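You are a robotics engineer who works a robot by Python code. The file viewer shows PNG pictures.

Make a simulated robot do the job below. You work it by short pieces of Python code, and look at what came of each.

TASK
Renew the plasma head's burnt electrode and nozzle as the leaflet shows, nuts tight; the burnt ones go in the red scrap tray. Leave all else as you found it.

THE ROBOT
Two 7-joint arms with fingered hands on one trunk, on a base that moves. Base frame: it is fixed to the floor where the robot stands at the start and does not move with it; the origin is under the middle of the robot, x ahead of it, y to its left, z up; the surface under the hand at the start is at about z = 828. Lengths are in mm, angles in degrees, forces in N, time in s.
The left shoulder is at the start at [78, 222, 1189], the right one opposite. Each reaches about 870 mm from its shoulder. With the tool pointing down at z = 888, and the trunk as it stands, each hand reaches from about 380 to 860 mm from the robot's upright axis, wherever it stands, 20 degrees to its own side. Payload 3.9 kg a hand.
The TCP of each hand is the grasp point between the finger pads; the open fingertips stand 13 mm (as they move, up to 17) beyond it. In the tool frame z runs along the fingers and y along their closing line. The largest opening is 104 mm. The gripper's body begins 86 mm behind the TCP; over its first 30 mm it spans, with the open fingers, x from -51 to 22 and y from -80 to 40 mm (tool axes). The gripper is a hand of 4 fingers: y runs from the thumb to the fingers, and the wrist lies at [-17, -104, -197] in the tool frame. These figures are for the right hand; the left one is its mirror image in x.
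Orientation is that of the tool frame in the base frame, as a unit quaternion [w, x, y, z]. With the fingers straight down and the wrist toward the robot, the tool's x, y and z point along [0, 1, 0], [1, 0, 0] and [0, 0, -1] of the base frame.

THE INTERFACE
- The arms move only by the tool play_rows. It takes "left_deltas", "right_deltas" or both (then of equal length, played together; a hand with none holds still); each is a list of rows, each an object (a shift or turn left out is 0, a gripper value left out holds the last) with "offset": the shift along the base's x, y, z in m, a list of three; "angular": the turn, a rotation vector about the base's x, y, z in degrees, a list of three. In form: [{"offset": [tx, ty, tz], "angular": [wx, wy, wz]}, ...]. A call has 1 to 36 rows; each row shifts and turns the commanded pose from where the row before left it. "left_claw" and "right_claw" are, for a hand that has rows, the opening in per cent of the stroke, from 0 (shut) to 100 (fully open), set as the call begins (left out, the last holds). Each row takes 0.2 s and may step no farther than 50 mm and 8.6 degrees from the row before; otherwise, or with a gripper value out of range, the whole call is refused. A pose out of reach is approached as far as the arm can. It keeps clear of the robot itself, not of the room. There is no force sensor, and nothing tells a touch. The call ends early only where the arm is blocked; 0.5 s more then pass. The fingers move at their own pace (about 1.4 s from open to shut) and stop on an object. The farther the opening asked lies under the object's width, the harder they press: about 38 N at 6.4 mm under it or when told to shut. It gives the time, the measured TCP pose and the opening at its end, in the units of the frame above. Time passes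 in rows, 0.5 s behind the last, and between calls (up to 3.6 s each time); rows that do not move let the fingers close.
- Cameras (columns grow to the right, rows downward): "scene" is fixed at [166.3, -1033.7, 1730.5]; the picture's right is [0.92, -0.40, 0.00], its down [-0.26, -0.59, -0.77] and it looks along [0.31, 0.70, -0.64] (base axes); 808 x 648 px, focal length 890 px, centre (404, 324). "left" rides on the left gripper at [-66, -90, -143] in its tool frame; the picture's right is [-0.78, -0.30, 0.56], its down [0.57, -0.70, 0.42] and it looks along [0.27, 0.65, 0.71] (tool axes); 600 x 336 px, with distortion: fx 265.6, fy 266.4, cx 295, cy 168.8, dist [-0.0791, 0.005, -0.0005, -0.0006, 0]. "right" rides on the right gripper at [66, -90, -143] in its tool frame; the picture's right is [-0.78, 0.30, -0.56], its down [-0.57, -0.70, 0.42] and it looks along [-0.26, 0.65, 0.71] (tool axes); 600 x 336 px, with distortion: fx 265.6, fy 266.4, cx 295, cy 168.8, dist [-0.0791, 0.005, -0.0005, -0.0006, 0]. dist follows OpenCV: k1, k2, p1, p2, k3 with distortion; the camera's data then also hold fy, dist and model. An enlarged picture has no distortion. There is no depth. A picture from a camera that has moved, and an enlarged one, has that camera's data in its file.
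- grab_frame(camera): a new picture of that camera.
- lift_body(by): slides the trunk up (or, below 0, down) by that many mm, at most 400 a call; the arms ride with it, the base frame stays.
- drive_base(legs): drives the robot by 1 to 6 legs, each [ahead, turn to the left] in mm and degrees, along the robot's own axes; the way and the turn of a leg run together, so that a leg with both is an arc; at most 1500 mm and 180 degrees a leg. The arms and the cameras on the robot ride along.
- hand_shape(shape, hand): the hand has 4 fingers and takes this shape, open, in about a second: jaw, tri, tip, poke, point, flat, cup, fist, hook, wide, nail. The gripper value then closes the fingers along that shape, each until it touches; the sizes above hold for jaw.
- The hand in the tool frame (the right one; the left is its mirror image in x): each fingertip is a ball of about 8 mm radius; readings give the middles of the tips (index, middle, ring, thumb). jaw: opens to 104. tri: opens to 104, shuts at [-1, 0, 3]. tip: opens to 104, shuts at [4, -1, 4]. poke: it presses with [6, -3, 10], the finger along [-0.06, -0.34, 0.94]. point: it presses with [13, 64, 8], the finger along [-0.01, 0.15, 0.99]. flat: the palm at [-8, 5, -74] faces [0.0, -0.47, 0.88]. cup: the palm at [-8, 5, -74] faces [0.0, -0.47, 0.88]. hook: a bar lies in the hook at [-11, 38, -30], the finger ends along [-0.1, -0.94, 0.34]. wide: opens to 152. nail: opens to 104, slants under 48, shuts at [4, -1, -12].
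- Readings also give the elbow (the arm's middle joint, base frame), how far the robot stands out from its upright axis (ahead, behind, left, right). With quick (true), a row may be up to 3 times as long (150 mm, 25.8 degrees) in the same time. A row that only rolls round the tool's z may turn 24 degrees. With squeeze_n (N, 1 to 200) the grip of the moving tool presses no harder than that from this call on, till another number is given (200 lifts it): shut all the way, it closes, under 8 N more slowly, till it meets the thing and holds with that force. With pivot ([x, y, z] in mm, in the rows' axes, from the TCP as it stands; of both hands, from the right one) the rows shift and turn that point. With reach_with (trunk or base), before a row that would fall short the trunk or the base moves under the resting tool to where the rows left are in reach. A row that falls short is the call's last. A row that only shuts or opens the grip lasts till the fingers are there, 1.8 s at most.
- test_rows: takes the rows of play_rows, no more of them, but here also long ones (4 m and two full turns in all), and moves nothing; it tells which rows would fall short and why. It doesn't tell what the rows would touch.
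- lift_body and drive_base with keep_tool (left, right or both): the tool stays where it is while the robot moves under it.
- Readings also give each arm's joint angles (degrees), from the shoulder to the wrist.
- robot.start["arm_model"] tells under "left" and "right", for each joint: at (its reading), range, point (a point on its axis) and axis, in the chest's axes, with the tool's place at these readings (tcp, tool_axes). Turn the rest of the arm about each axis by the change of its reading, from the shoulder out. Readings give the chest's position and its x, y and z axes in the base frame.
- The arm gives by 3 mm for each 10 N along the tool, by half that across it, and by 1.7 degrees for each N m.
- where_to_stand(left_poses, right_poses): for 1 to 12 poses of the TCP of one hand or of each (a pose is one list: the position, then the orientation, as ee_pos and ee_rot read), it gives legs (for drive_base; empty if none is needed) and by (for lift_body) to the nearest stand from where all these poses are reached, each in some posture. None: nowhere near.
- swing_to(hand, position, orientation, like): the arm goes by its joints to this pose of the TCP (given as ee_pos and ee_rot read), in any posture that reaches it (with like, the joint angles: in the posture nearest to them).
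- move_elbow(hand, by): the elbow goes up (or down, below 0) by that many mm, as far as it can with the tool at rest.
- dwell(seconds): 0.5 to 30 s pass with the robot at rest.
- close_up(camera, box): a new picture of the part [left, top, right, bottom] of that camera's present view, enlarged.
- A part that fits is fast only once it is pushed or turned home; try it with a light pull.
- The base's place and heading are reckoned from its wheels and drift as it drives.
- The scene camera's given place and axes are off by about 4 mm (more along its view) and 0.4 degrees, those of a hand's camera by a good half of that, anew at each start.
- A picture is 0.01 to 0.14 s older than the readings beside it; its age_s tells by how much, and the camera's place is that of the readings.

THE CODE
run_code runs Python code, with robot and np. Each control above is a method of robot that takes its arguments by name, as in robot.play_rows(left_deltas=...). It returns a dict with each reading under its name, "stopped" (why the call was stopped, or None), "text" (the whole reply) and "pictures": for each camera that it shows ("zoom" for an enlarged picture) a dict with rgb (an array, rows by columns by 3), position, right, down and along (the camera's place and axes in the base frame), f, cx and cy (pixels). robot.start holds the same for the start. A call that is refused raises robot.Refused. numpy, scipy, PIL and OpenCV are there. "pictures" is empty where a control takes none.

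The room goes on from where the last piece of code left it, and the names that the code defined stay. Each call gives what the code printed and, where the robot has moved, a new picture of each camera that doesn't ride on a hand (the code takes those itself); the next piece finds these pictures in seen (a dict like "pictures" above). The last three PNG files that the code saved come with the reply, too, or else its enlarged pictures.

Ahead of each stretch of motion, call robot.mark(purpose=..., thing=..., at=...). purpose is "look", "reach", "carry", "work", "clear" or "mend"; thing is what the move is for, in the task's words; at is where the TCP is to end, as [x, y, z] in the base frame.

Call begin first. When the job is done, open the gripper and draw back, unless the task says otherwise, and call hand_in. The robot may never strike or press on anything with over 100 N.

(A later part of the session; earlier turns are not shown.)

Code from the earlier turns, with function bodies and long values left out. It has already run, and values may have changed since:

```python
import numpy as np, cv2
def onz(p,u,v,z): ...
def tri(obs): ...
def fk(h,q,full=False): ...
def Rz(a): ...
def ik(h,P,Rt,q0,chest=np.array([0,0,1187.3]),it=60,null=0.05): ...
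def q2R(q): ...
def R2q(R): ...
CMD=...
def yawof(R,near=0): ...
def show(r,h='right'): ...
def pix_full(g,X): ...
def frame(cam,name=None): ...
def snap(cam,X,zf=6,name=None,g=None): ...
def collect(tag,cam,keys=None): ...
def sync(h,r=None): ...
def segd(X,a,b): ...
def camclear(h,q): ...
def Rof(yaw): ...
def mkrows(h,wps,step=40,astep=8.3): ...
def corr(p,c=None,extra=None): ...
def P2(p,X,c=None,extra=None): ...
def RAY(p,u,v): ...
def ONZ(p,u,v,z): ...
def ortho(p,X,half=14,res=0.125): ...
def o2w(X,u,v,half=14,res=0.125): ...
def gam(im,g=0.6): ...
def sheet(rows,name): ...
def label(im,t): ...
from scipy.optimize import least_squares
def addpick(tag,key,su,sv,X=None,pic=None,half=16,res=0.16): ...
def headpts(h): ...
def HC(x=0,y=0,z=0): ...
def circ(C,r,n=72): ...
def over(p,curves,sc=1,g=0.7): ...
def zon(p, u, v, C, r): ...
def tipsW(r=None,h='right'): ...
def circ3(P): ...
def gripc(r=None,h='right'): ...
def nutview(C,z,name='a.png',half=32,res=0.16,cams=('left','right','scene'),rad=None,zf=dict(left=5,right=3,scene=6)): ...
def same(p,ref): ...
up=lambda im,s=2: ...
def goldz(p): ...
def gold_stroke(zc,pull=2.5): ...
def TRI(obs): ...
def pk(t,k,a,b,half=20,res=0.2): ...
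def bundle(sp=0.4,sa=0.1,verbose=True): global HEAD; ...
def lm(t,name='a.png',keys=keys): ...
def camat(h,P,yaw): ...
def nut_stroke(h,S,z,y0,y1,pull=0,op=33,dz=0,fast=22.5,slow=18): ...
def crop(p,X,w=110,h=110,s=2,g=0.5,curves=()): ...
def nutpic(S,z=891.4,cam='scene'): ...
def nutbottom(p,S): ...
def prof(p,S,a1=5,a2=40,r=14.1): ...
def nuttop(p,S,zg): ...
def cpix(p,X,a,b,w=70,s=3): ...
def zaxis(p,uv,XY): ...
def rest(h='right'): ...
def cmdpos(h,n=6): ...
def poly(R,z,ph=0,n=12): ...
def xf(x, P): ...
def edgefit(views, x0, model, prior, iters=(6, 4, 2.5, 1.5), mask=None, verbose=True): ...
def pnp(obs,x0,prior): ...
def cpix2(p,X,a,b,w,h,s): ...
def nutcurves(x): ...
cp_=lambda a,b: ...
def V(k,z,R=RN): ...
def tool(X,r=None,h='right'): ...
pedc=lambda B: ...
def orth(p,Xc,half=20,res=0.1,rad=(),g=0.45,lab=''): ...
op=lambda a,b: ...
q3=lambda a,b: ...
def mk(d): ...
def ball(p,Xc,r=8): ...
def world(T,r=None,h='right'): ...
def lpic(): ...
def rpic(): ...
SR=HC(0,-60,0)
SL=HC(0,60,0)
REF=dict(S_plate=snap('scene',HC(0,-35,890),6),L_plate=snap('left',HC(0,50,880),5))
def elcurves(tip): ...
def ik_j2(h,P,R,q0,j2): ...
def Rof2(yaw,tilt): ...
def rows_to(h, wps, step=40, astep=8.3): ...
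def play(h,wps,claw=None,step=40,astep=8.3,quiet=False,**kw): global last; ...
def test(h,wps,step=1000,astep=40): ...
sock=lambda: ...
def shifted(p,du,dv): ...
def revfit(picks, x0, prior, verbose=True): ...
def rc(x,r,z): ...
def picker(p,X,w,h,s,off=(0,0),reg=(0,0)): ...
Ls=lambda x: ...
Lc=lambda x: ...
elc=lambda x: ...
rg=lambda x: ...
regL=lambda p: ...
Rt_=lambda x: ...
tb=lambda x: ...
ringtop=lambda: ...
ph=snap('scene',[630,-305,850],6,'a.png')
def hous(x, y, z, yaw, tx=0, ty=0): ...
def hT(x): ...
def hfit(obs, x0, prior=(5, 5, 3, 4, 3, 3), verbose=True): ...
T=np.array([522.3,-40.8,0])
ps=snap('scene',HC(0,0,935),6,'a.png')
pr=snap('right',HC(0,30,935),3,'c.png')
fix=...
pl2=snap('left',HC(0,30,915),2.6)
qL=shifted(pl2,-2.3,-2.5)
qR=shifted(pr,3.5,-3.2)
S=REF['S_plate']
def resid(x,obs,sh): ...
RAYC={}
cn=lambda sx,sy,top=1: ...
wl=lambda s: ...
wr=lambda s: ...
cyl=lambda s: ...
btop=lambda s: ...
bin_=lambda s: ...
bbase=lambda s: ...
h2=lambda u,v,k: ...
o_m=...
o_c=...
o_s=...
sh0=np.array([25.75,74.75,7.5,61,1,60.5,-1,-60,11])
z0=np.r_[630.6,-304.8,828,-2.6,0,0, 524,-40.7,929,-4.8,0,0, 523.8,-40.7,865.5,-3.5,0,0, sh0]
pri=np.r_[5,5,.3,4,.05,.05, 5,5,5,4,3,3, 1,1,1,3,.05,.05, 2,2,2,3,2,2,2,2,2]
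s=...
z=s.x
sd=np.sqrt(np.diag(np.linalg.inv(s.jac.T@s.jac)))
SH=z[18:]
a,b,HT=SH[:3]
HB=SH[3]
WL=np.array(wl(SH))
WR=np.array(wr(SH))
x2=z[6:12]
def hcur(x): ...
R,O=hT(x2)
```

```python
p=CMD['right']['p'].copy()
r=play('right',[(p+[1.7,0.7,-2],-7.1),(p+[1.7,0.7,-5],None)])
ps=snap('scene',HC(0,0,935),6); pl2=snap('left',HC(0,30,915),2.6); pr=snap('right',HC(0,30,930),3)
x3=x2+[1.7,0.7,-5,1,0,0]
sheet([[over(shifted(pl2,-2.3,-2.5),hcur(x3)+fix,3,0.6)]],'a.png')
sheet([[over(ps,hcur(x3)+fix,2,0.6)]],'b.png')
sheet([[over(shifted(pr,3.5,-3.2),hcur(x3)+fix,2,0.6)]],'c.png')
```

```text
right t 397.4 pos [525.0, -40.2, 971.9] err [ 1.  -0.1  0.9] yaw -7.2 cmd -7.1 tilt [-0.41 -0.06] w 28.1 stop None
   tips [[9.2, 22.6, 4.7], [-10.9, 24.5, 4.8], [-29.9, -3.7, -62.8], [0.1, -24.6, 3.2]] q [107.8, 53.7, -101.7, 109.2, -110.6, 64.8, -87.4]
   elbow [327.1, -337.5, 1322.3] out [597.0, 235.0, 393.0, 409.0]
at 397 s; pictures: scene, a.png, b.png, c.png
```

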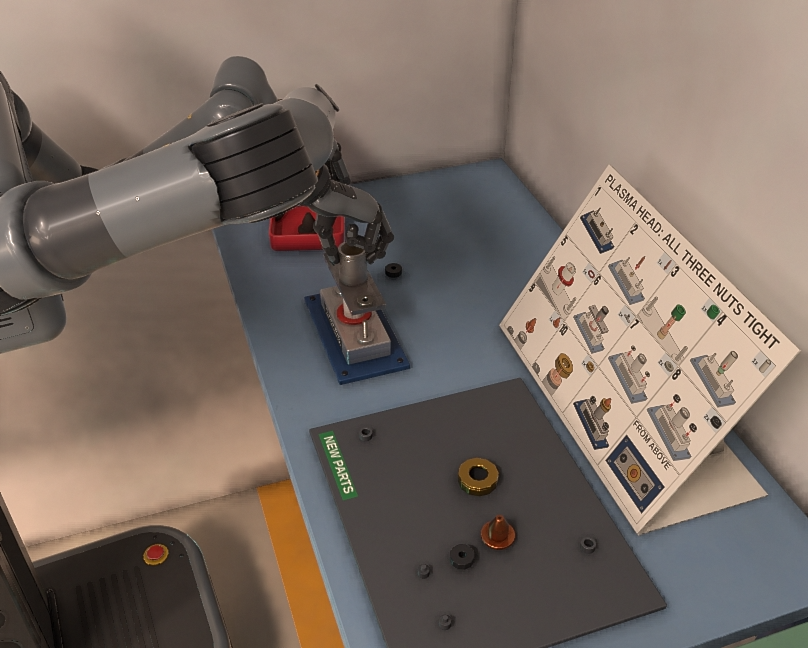

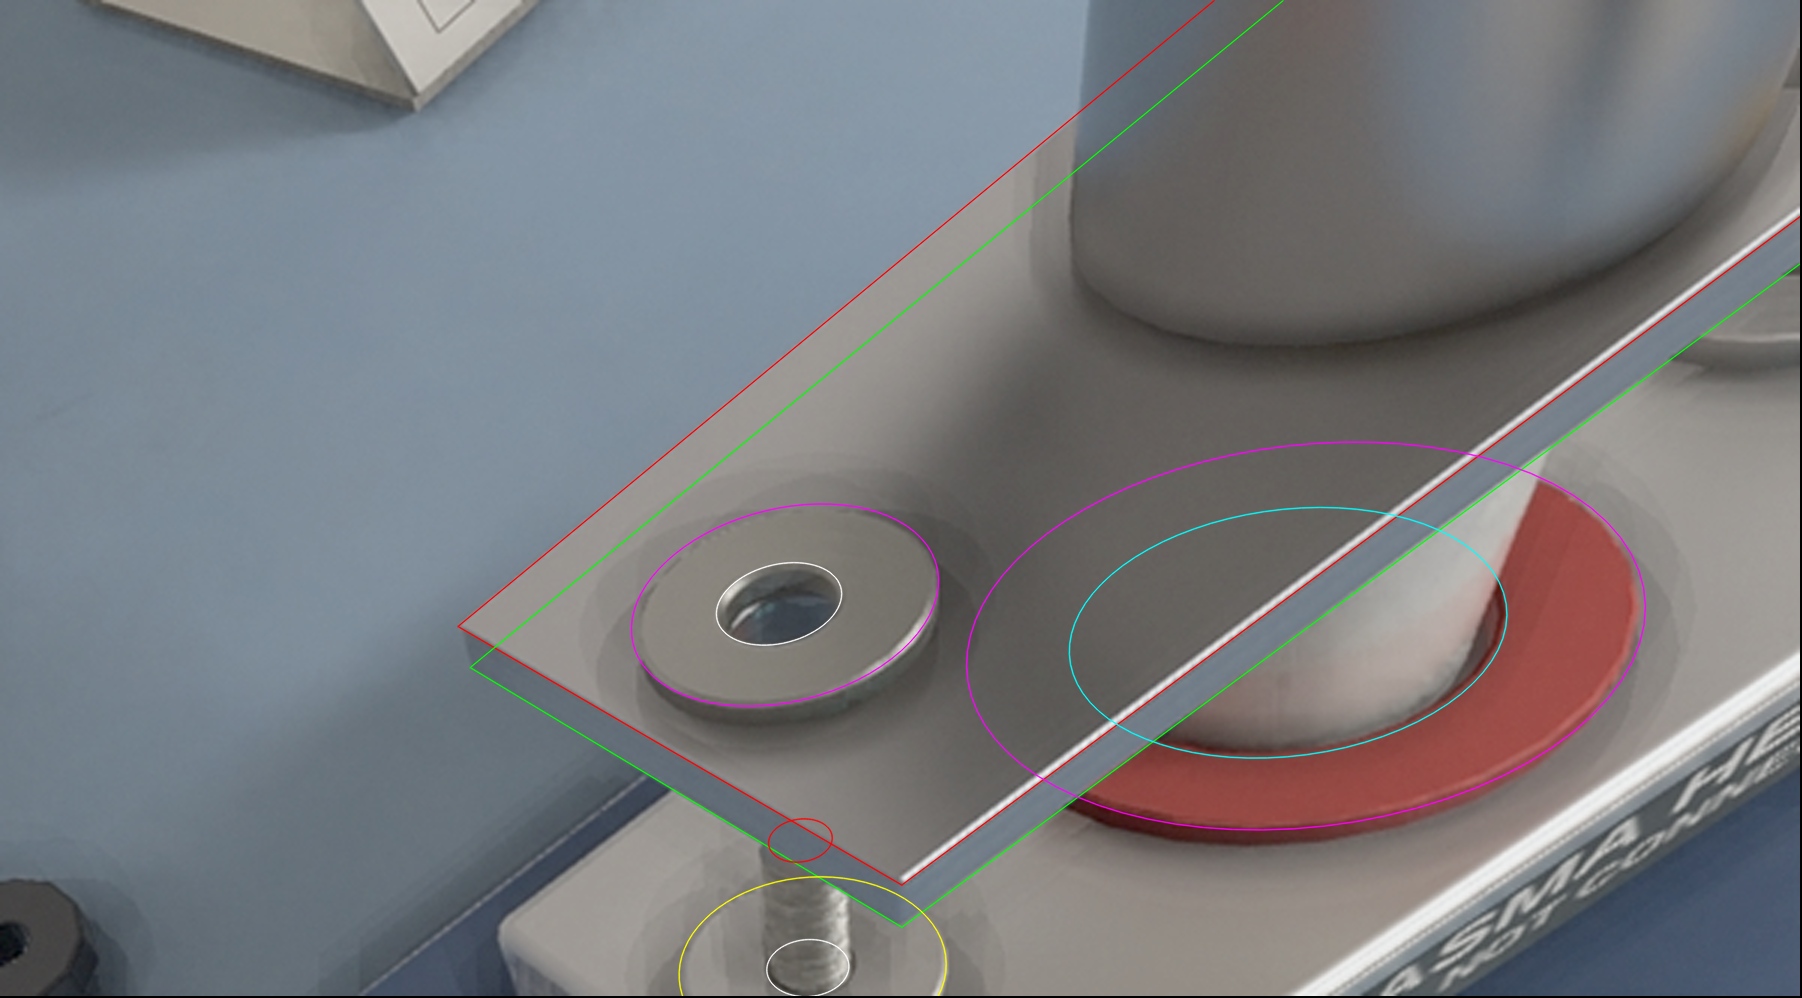

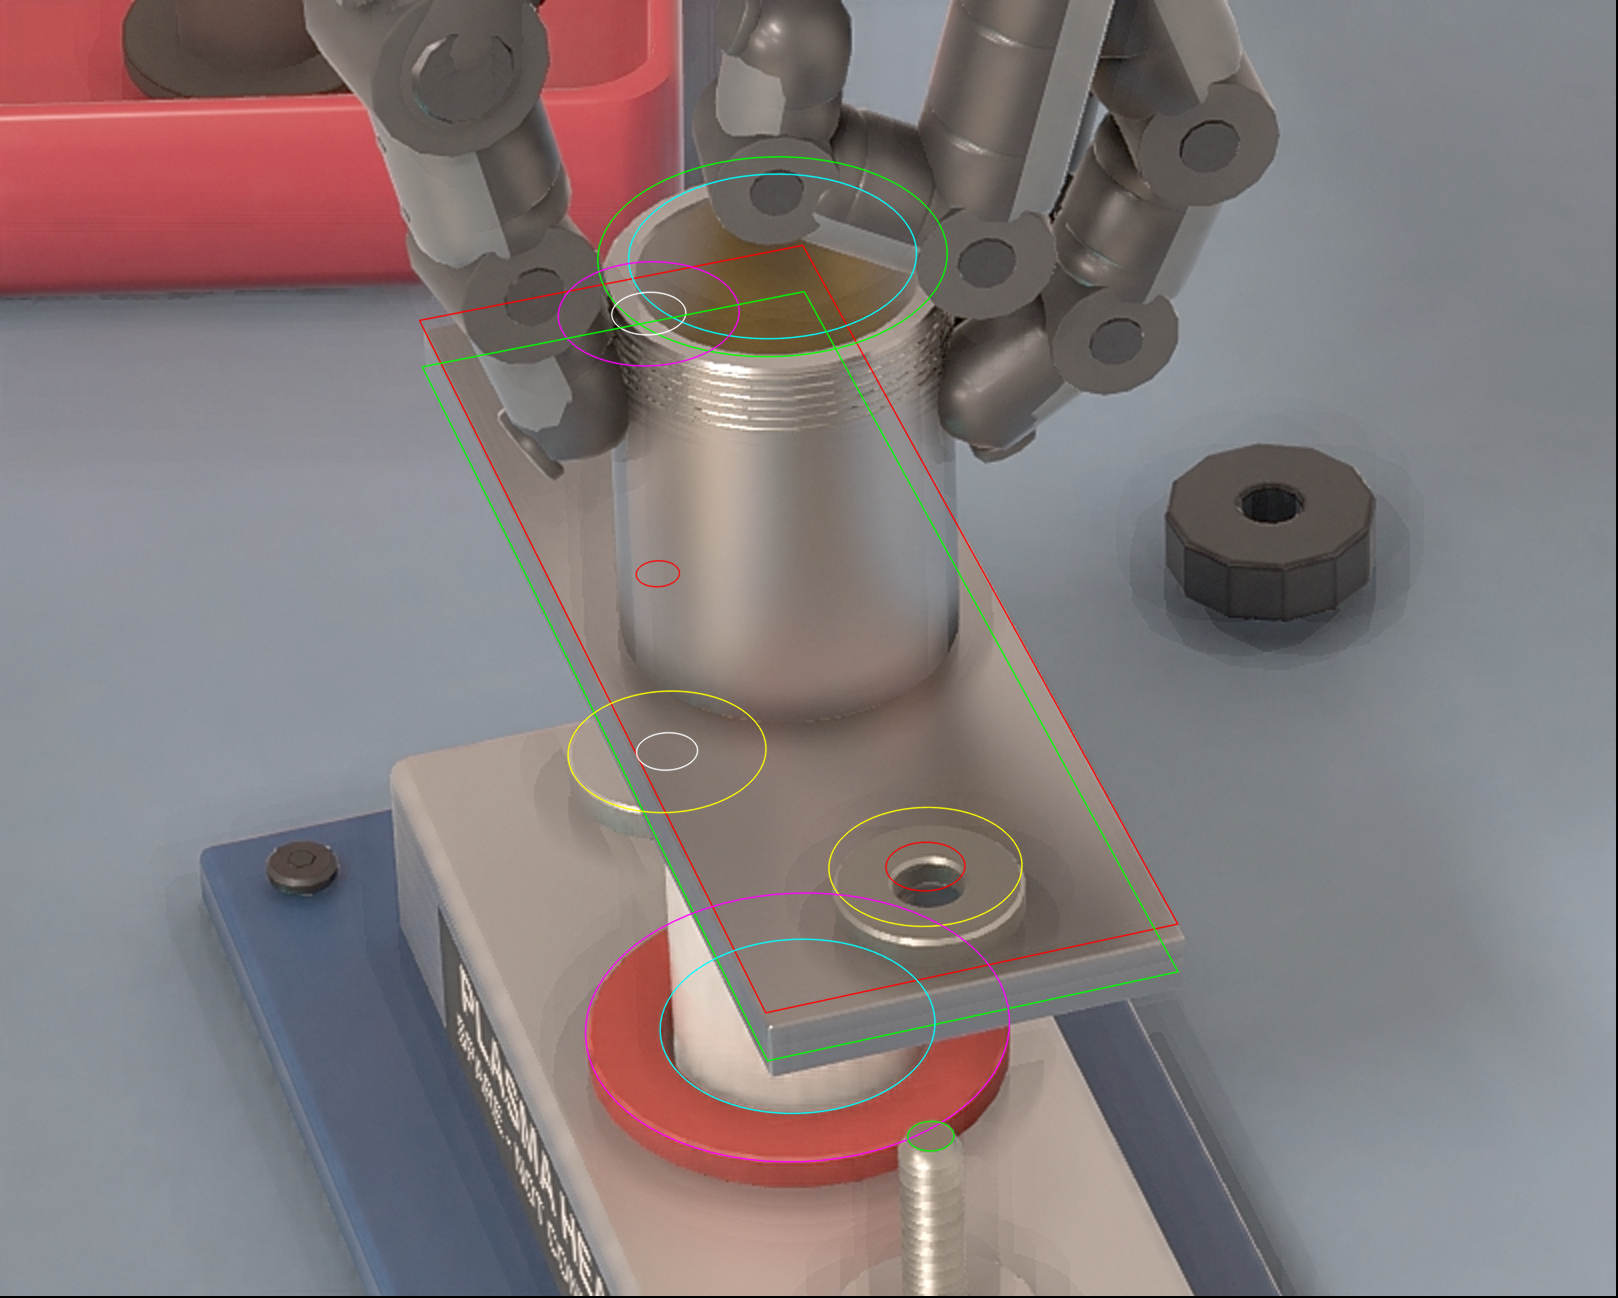

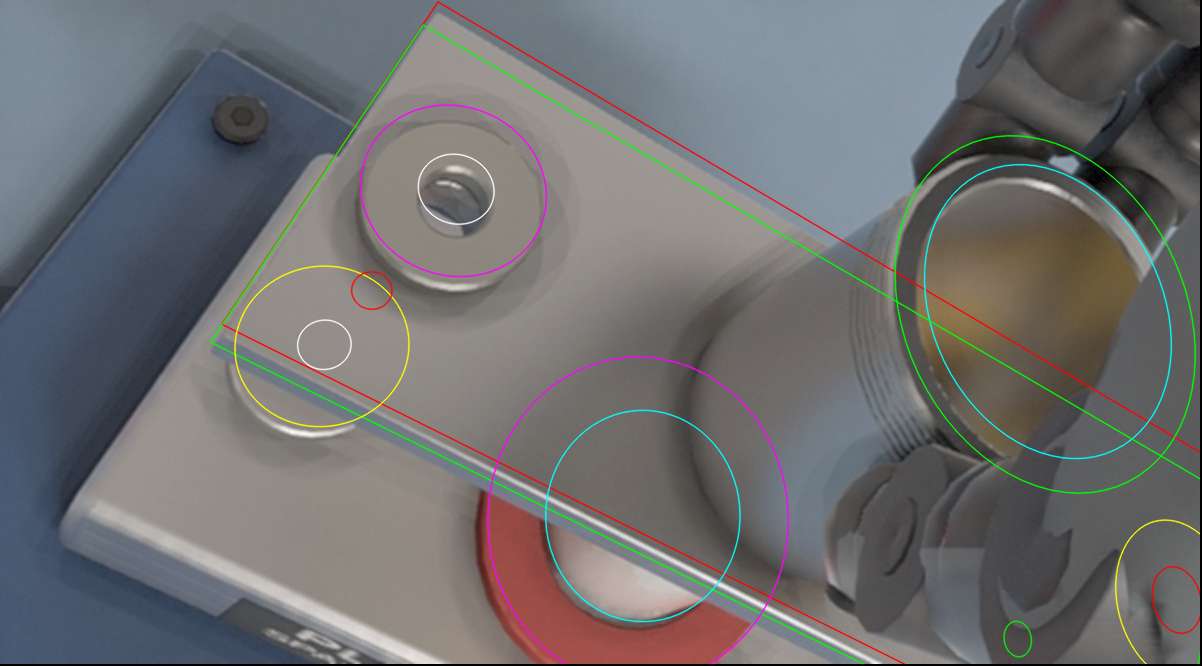

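```python
def hpose(obs,x0,pri=(5,5,5,3,1,1)):
    x0=np.array(x0,float); s=least_squares(lambda x:np.r_[resid(x,obs,SH)/.25,(x-x0)/pri],x0,loss='soft_l1'); sd=np.sqrt(np.diag(np.linalg.inv(s.jac.T@s.jac)))
    R,O=hT(s.x); print('pose',s.x.round(2).tolist(),'sd',sd.round(2).tolist(),'rms',np.std(resid(s.x,obs,SH)).round(2),'\n wL',(O+R@WL-SL)[:2].round(2),'wR',(O+R@WR-SR)[:2].round(2)); return s.x
RAYC={}
qL=shifted(pl2,-2.3,-2.5); qR=shifted(pr,3.5-3,-3.2+6)
obs=[(ps,h2(425,334,2),cn(-1,1)),(ps,h2(1184,936,2),cn(1,-1)),(ps,h2(771,1027,2),cn(-1,-1)),(ps,h2(773,1076,2),cn(-1,-1,0)),(ps,h2(929,881,2),wr),(ps,h2(775,352,2),bin_),(ps,h2(634,270,2),bin_),(ps,h2(613,450,2),cyl),(ps,h2(956,500,2),cyl),(ps,h2(621,620,2),cyl),(ps,h2(958,620,2),cyl),(ps,h2(790,721,2),bbase),
 (qL,h2(462,626,3),cn(1,1)),(qL,h2(472,667,3),cn(1,1,0)),(qL,h2(901,880,3),cn(-1,1)),(qL,h2(902,924,3),cn(-1,1,0)),(qL,h2(780,605,3),wl),(qL,h2(1087,30,3),cyl),(qL,h2(1072,200,3),cyl),(qL,h2(1300,346,3),bbase),(qL,h2(1600,286,3),bbase),
 (qL,h2(1790,218,3),lambda s:('line',(-s[0],s[1],s[2]),(-s[0],-s[1],s[2]))),
 (qR,h2(438,13,2),cn(1,1)),(qR,h2(222,336,2),cn(-1,1)),(qR,h2(212,353,2),cn(-1,1,0)),(qR,h2(455,202,2),wl),(qR,h2(916,300,2),bin_),(qR,h2(1020,179,2),bin_)]
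x3=hpose(obs,x3); x3b=hpose(obs[:22],x3)
sheet([[over(qR,hcur(x3)+fix,2,0.6)]],'c.png')
```

```text
pose [524.88, -41.54, 922.88, -4.1, -0.17, 0.28] sd [0.1, 0.12, 0.15, 0.09, 0.16, 0.2] rms 0.21 
 wL [ 1.29 -0.48] wR [ 0.82 -0.71]
pose [524.83, -41.6, 922.89, -4.07, -0.18, 0.29] sd [0.1, 0.18, 0.15, 0.1, 0.19, 0.21] rms 0.21 
 wL [ 1.2  -0.54] wR [ 0.81 -0.78]
at 397 s; pictures: c.png
```

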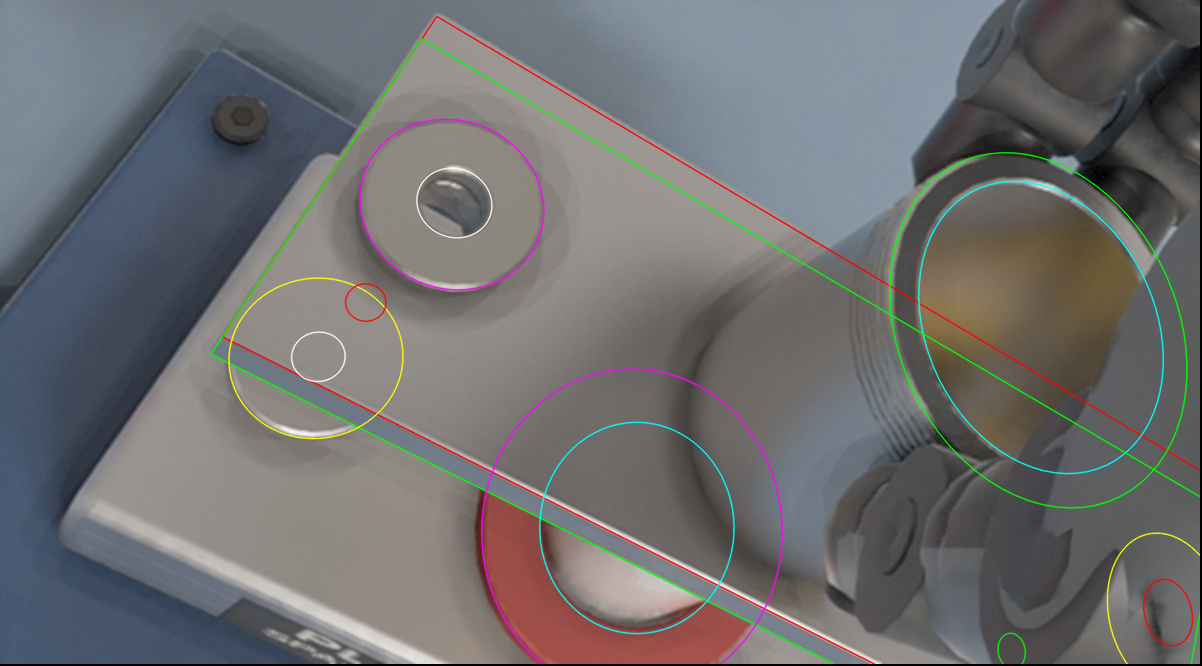

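```python
p=CMD['right']['p'].copy()
r=play('right',[(p+[-0.3,0.7,0],None),(p+[-0.3,0.7,-4],None,1.5),(p+[-0.4,0.7,-9],None,2.6)])
ps=snap('scene',HC(0,0,915),6); pl2=snap('left',HC(0,30,910),2.6); pr=snap('right',HC(0,30,920),3)
x4=x3+[-0.4,0.7,-9,0,0,0]
sheet([[over(shifted(pl2,-2.3,-2.5),hcur(x4)+fix,2,0.6)],[over(ps,hcur(x4)+fix,1.5,0.6)]],'a.png')
```

```text
right t 398.8 pos [522.4, -38.8, 962.7] err [-1.2  0.6  0.7] yaw -7.2 cmd -7.1 tilt [-0.41 -0.06] w 28.1 stop None
   tips [[9.2, 22.6, 4.7], [-10.9, 24.5, 4.8], [-29.9, -3.7, -62.8], [0.1, -24.6, 3.2]] q [107.0, 52.7, -102.1, 109.3, -111.9, 64.7, -85.8]
   elbow [332.6, -333.5, 1317.5] out [597.0, 235.0, 393.0, 406.0]
at 399 s; pictures: scene, a.png
```

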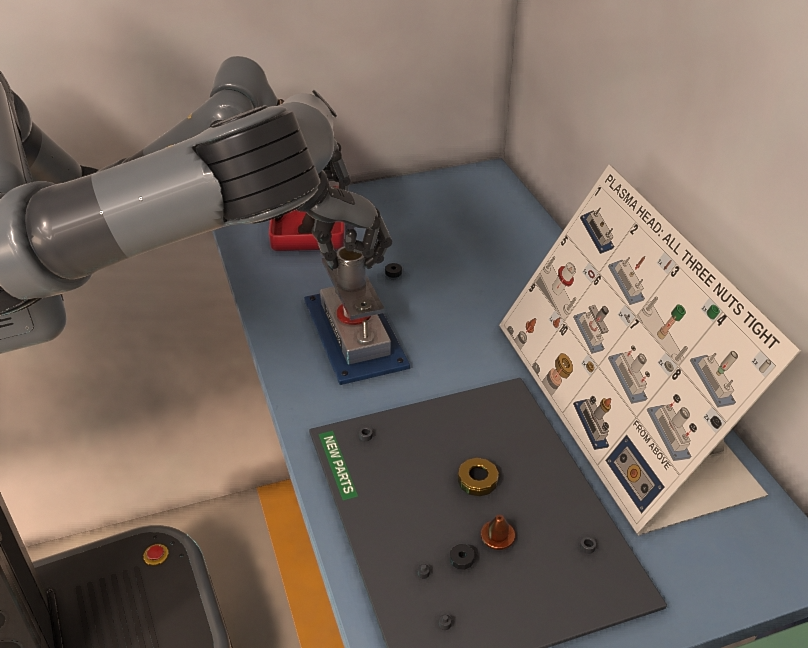

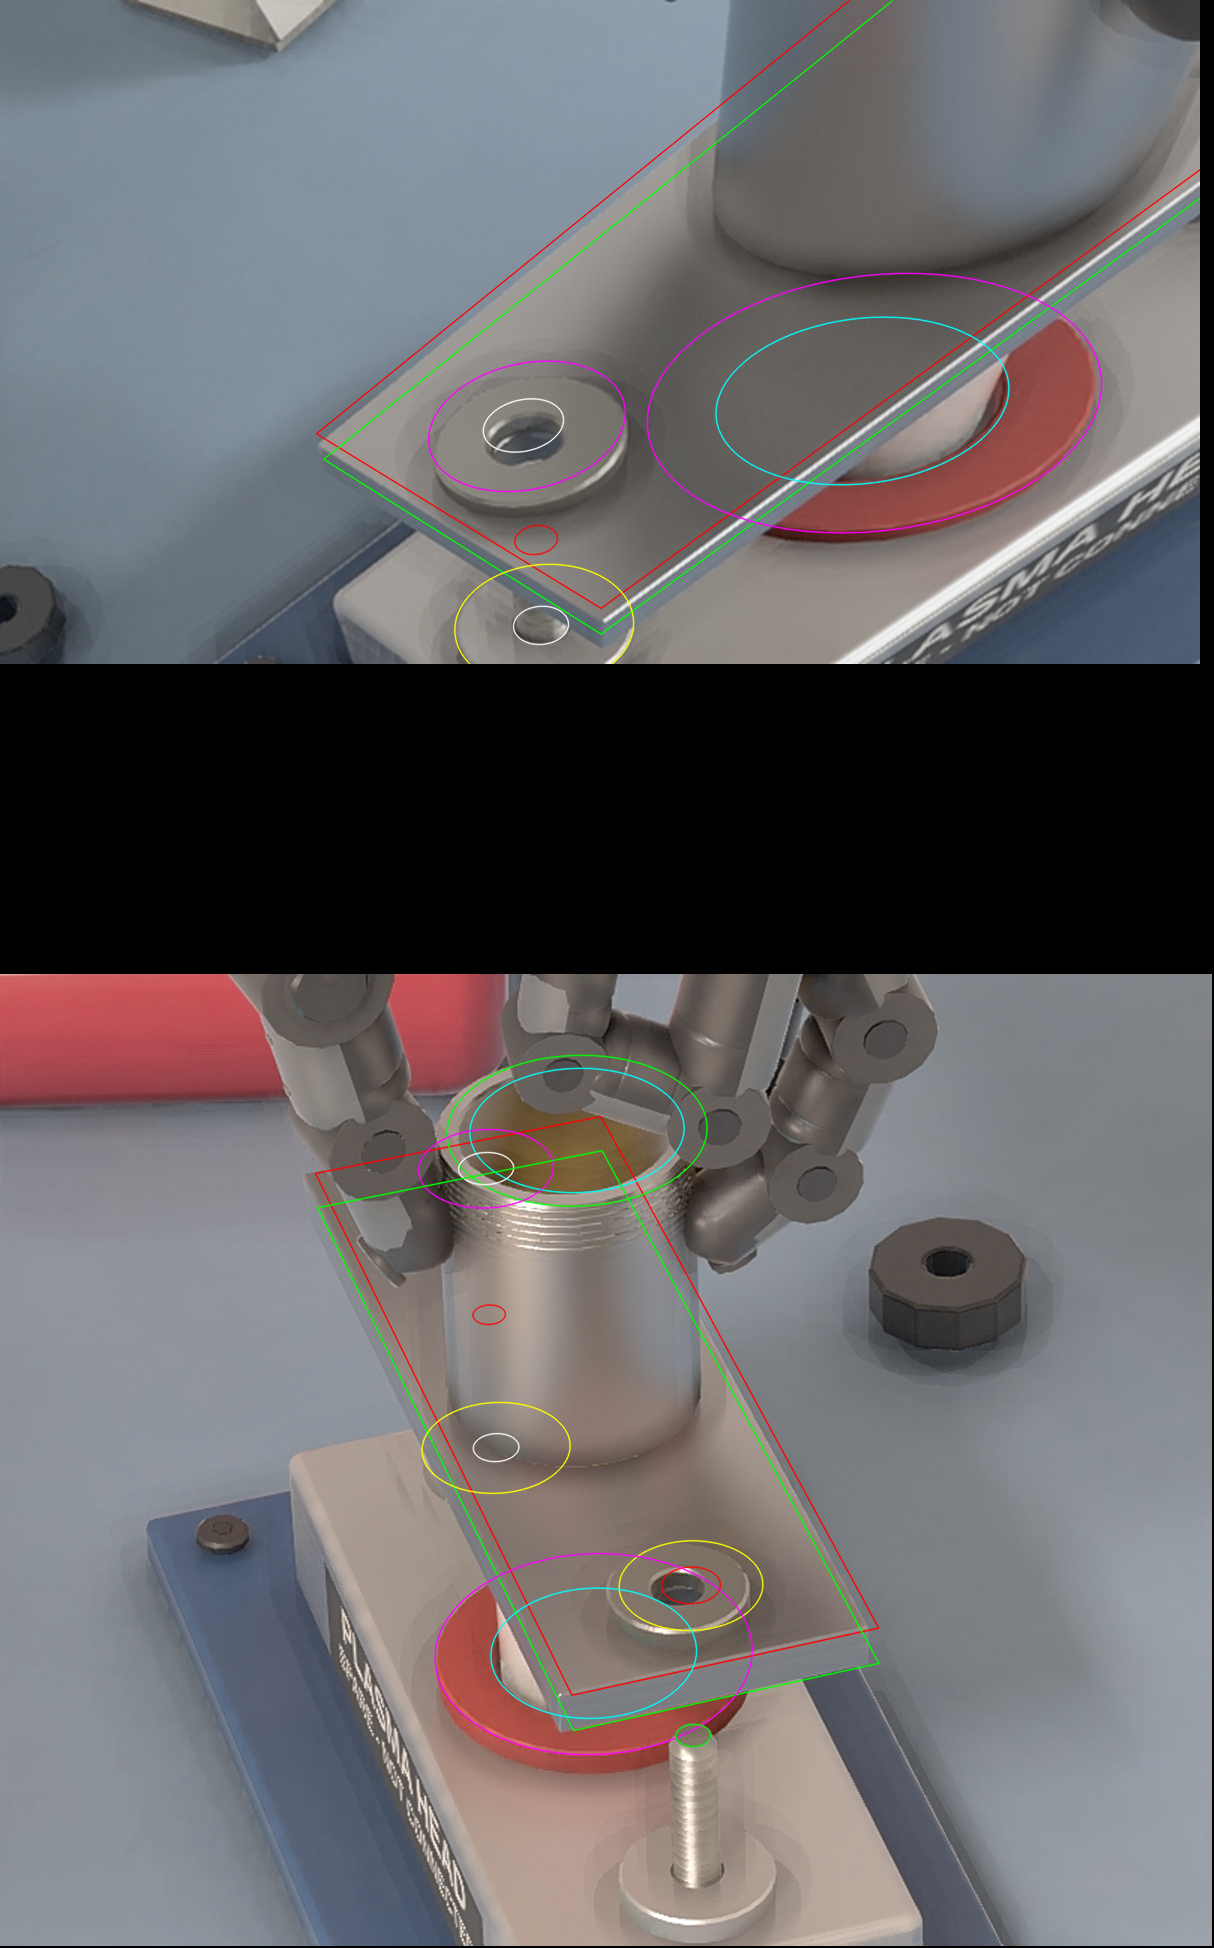

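```python
p=CMD['right']['p'].copy()
r=play('right',[(p+[0.5,-0.5,-12],None,4),(p+[0.5,-0.5,-15.5],None,2)])
ps=snap('scene',HC(0,0,905),6); pl2=snap('left',HC(0,30,900),2.6); pr=snap('right',HC(0,30,905),3)
x5=np.array([523.9,-40.6,897.7,-4.1,-0.2,0.3])
sheet([[over(shifted(pl2,-2.3,-2.5),hcur(x5)+fix,3,0.6)]],'a.png')
sheet([[over(ps,hcur(x5)+fix,2,0.6)]],'b.png')
sheet([[over(shifted(pr,0.5,2.8),hcur(x5)+fix,2,0.6)]],'c.png')
```

```text
right t 400.4 pos [523.9, -42.0, 946.6] err [-0.2 -2.1  0.1] yaw -7.2 cmd -7.1 tilt [-0.41 -0.06] w 28.2 stop None
   tips [[9.2, 22.6, 4.7], [-11.2, 24.4, 2.5], [-29.9, -3.7, -62.8], [-1.4, -25.6, 3.1]] q [106.3, 51.6, -103.7, 108.8, -113.6, 63.2, -84.3]
   elbow [333.5, -330.5, 1314.6] out [597.0, 235.0, 393.0, 402.0]
at 400 s; pictures: scene, a.png, b.png, c.png
```

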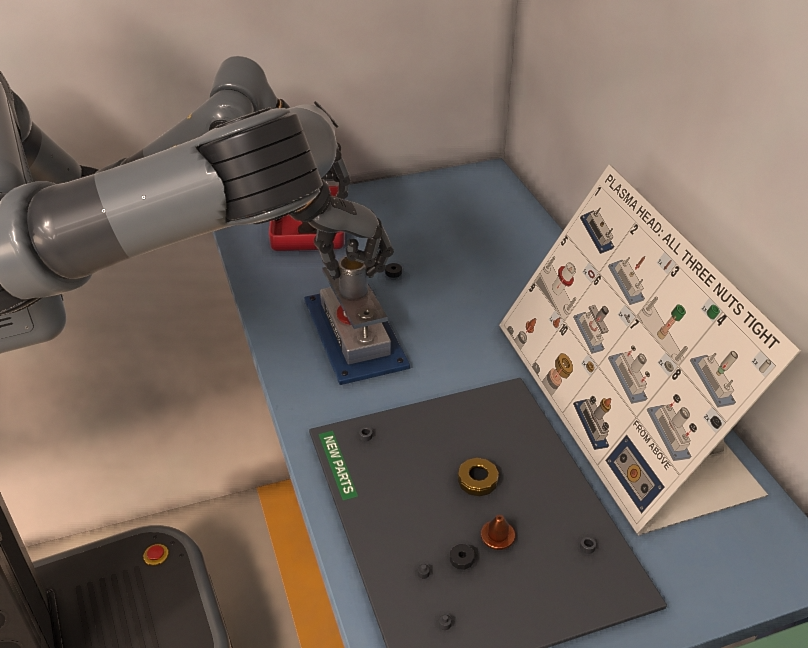

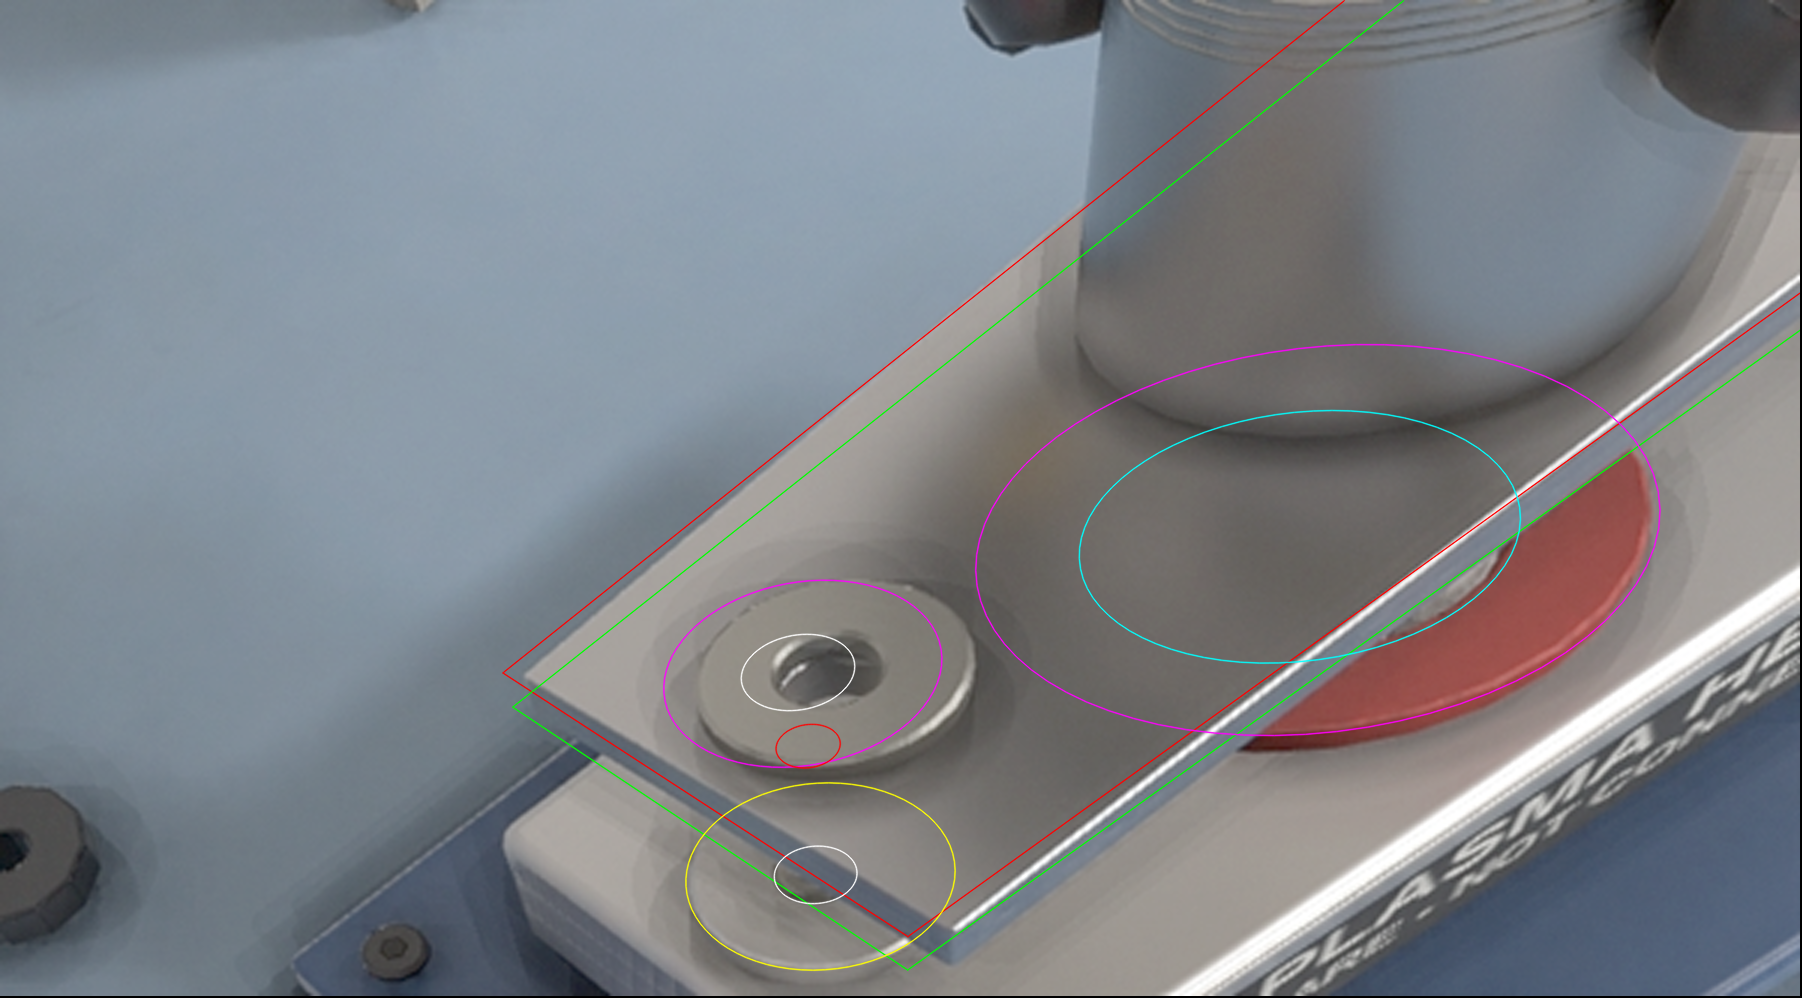

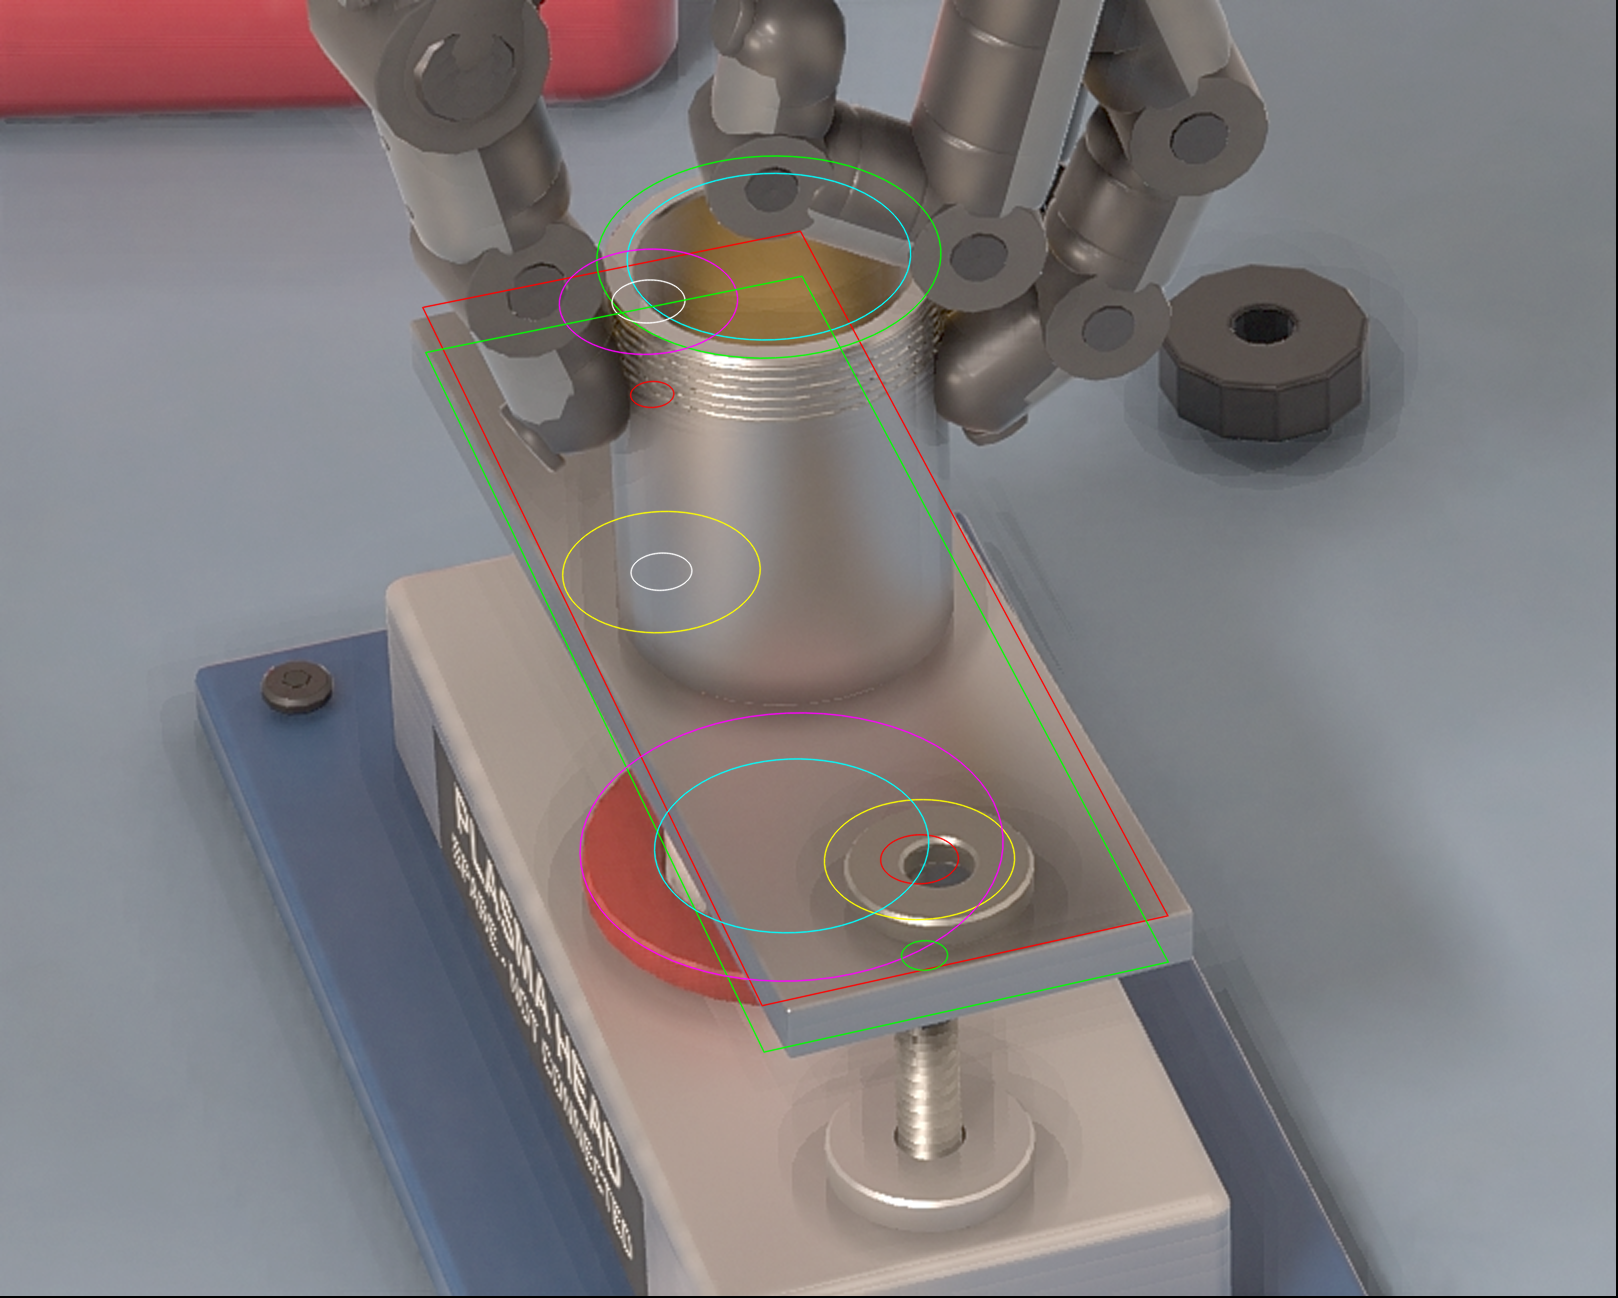

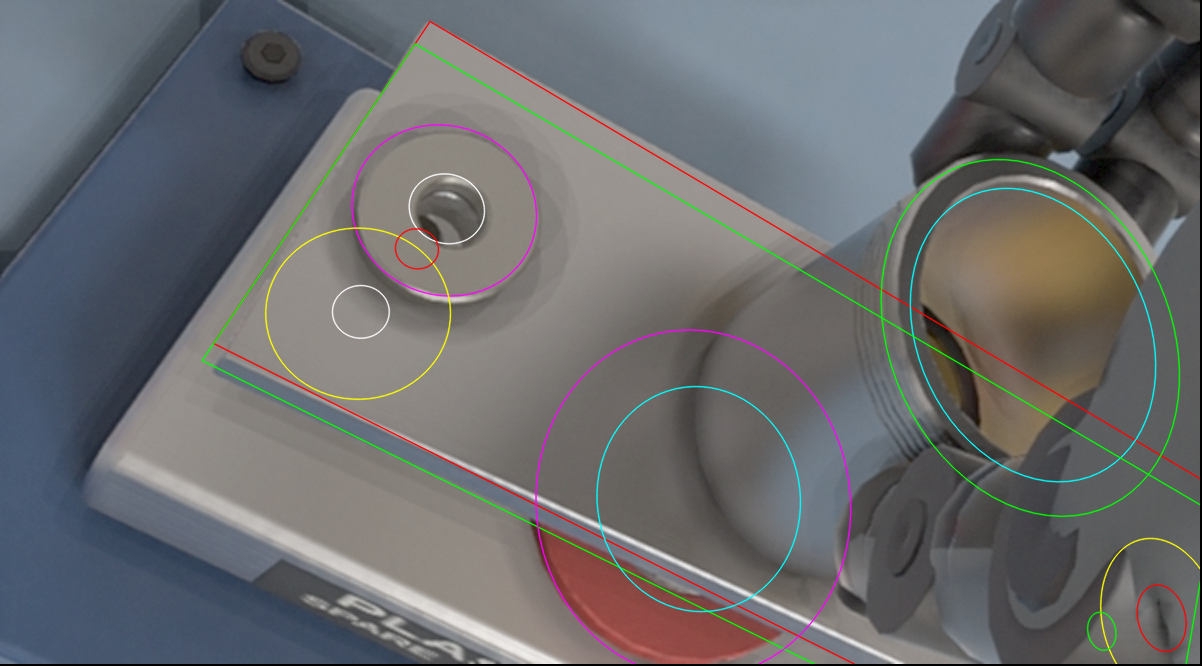

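```python
RAYC={}
qL=shifted(pl2,-2.3-1,-2.5+0.5); qR=shifted(pr,0.5,2.8)
obs=[(ps,h2(412,321,2),cn(-1,1)),(ps,h2(1191,913,2),cn(1,-1)),(ps,h2(788,1011,2),cn(-1,-1)),(ps,h2(790,1057,2),cn(-1,-1,0)),(ps,h2(939,863,2),wr),(ps,h2(775,346,2),bin_),(ps,h2(633,268,2),bin_),(ps,h2(612,470,2),cyl),(ps,h2(950,470,2),cyl),(ps,h2(619,600,2),cyl),(ps,h2(952,600,2),cyl),(ps,h2(785,705,2),bbase),
 (qL,h2(523,679,3),cn(1,1)),(qL,h2(533,712,3),cn(1,1,0)),(qL,h2(952,930,3),cn(-1,1)),(qL,h2(950,964,3),cn(-1,1,0)),(qL,h2(827,671,3),wl),(qL,h2(1099,60,3),cyl),(qL,h2(1079,280,3),cyl),(qL,h2(1310,438,3),bbase),(qL,h2(1600,352,3),bbase),
 (qL,h2(1790,286,3),lambda s:('line',(-s[0],s[1],s[2]),(-s[0],-s[1],s[2]))),
 (qR,h2(429,21,2),cn(1,1)),(qR,h2(226,356,2),cn(-1,1)),(qR,h2(213,373,2),cn(-1,1,0)),(qR,h2(453,213,2),wl),(qR,h2(920,300,2),bin_),(qR,h2(1020,179,2),bin_)]
x5=hpose(obs,x5); x5b=hpose(obs[:22],x5)
```

```text
pose [523.97, -41.98, 898.28, -2.25, 0.08, 0.38] sd [0.11, 0.21, 0.21, 0.11, 0.25, 0.22] rms 0.5 
 wL [-1.55 -0.84] wR [ 1.87 -1.35]
pose [523.83, -42.51, 898.15, -2.27, -0.32, 0.49] sd [0.09, 0.14, 0.14, 0.09, 0.14, 0.2] rms 0.22 
 wL [-1.64 -1.3 ] wR [ 1.72 -1.8 ]
at 400 s; pictures: none, as the robot has not moved
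```

```python
p=CMD['right']['p'].copy()
r=play('right',[(p+[0,1.0,-0.8],-8.75),(p+[0,1.0,-2.4],None)])
ps=snap('scene',HC(0,0,905),6); pl2=snap('left',HC(0,30,900),2.6); pr=snap('right',HC(0,30,905),3)
x6=np.array([523.85,-40.75,895.8,-3.9,-0.3,0.45])
sheet([[over(shifted(pl2,-3.3,-2),hcur(x6)+fix,3,0.6)]],'a.png')
sheet([[over(ps,hcur(x6)+fix,2,0.6)]],'b.png')
sheet([[over(shifted(pr,0.5,2.8),hcur(x6)+fix,2,0.6)]],'c.png')
```

```text
right t 401.0 pos [525.6, -39.3, 944.8] err [ 1.5 -0.4  0.7] yaw -8.7 cmd -8.8 tilt [-0.01 -0.16] w 28.3 stop None
   tips [[9.2, 22.6, 4.7], [-11.2, 24.4, 2.5], [-29.9, -3.7, -62.8], [-1.4, -25.6, 3.1]] q [106.3, 50.5, -103.7, 108.4, -114.0, 64.5, -82.3]
   elbow [339.9, -325.3, 1314.4] out [597.0, 235.0, 393.0, 397.0]
at 401 s; pictures: scene, a.png, b.png, c.png
```

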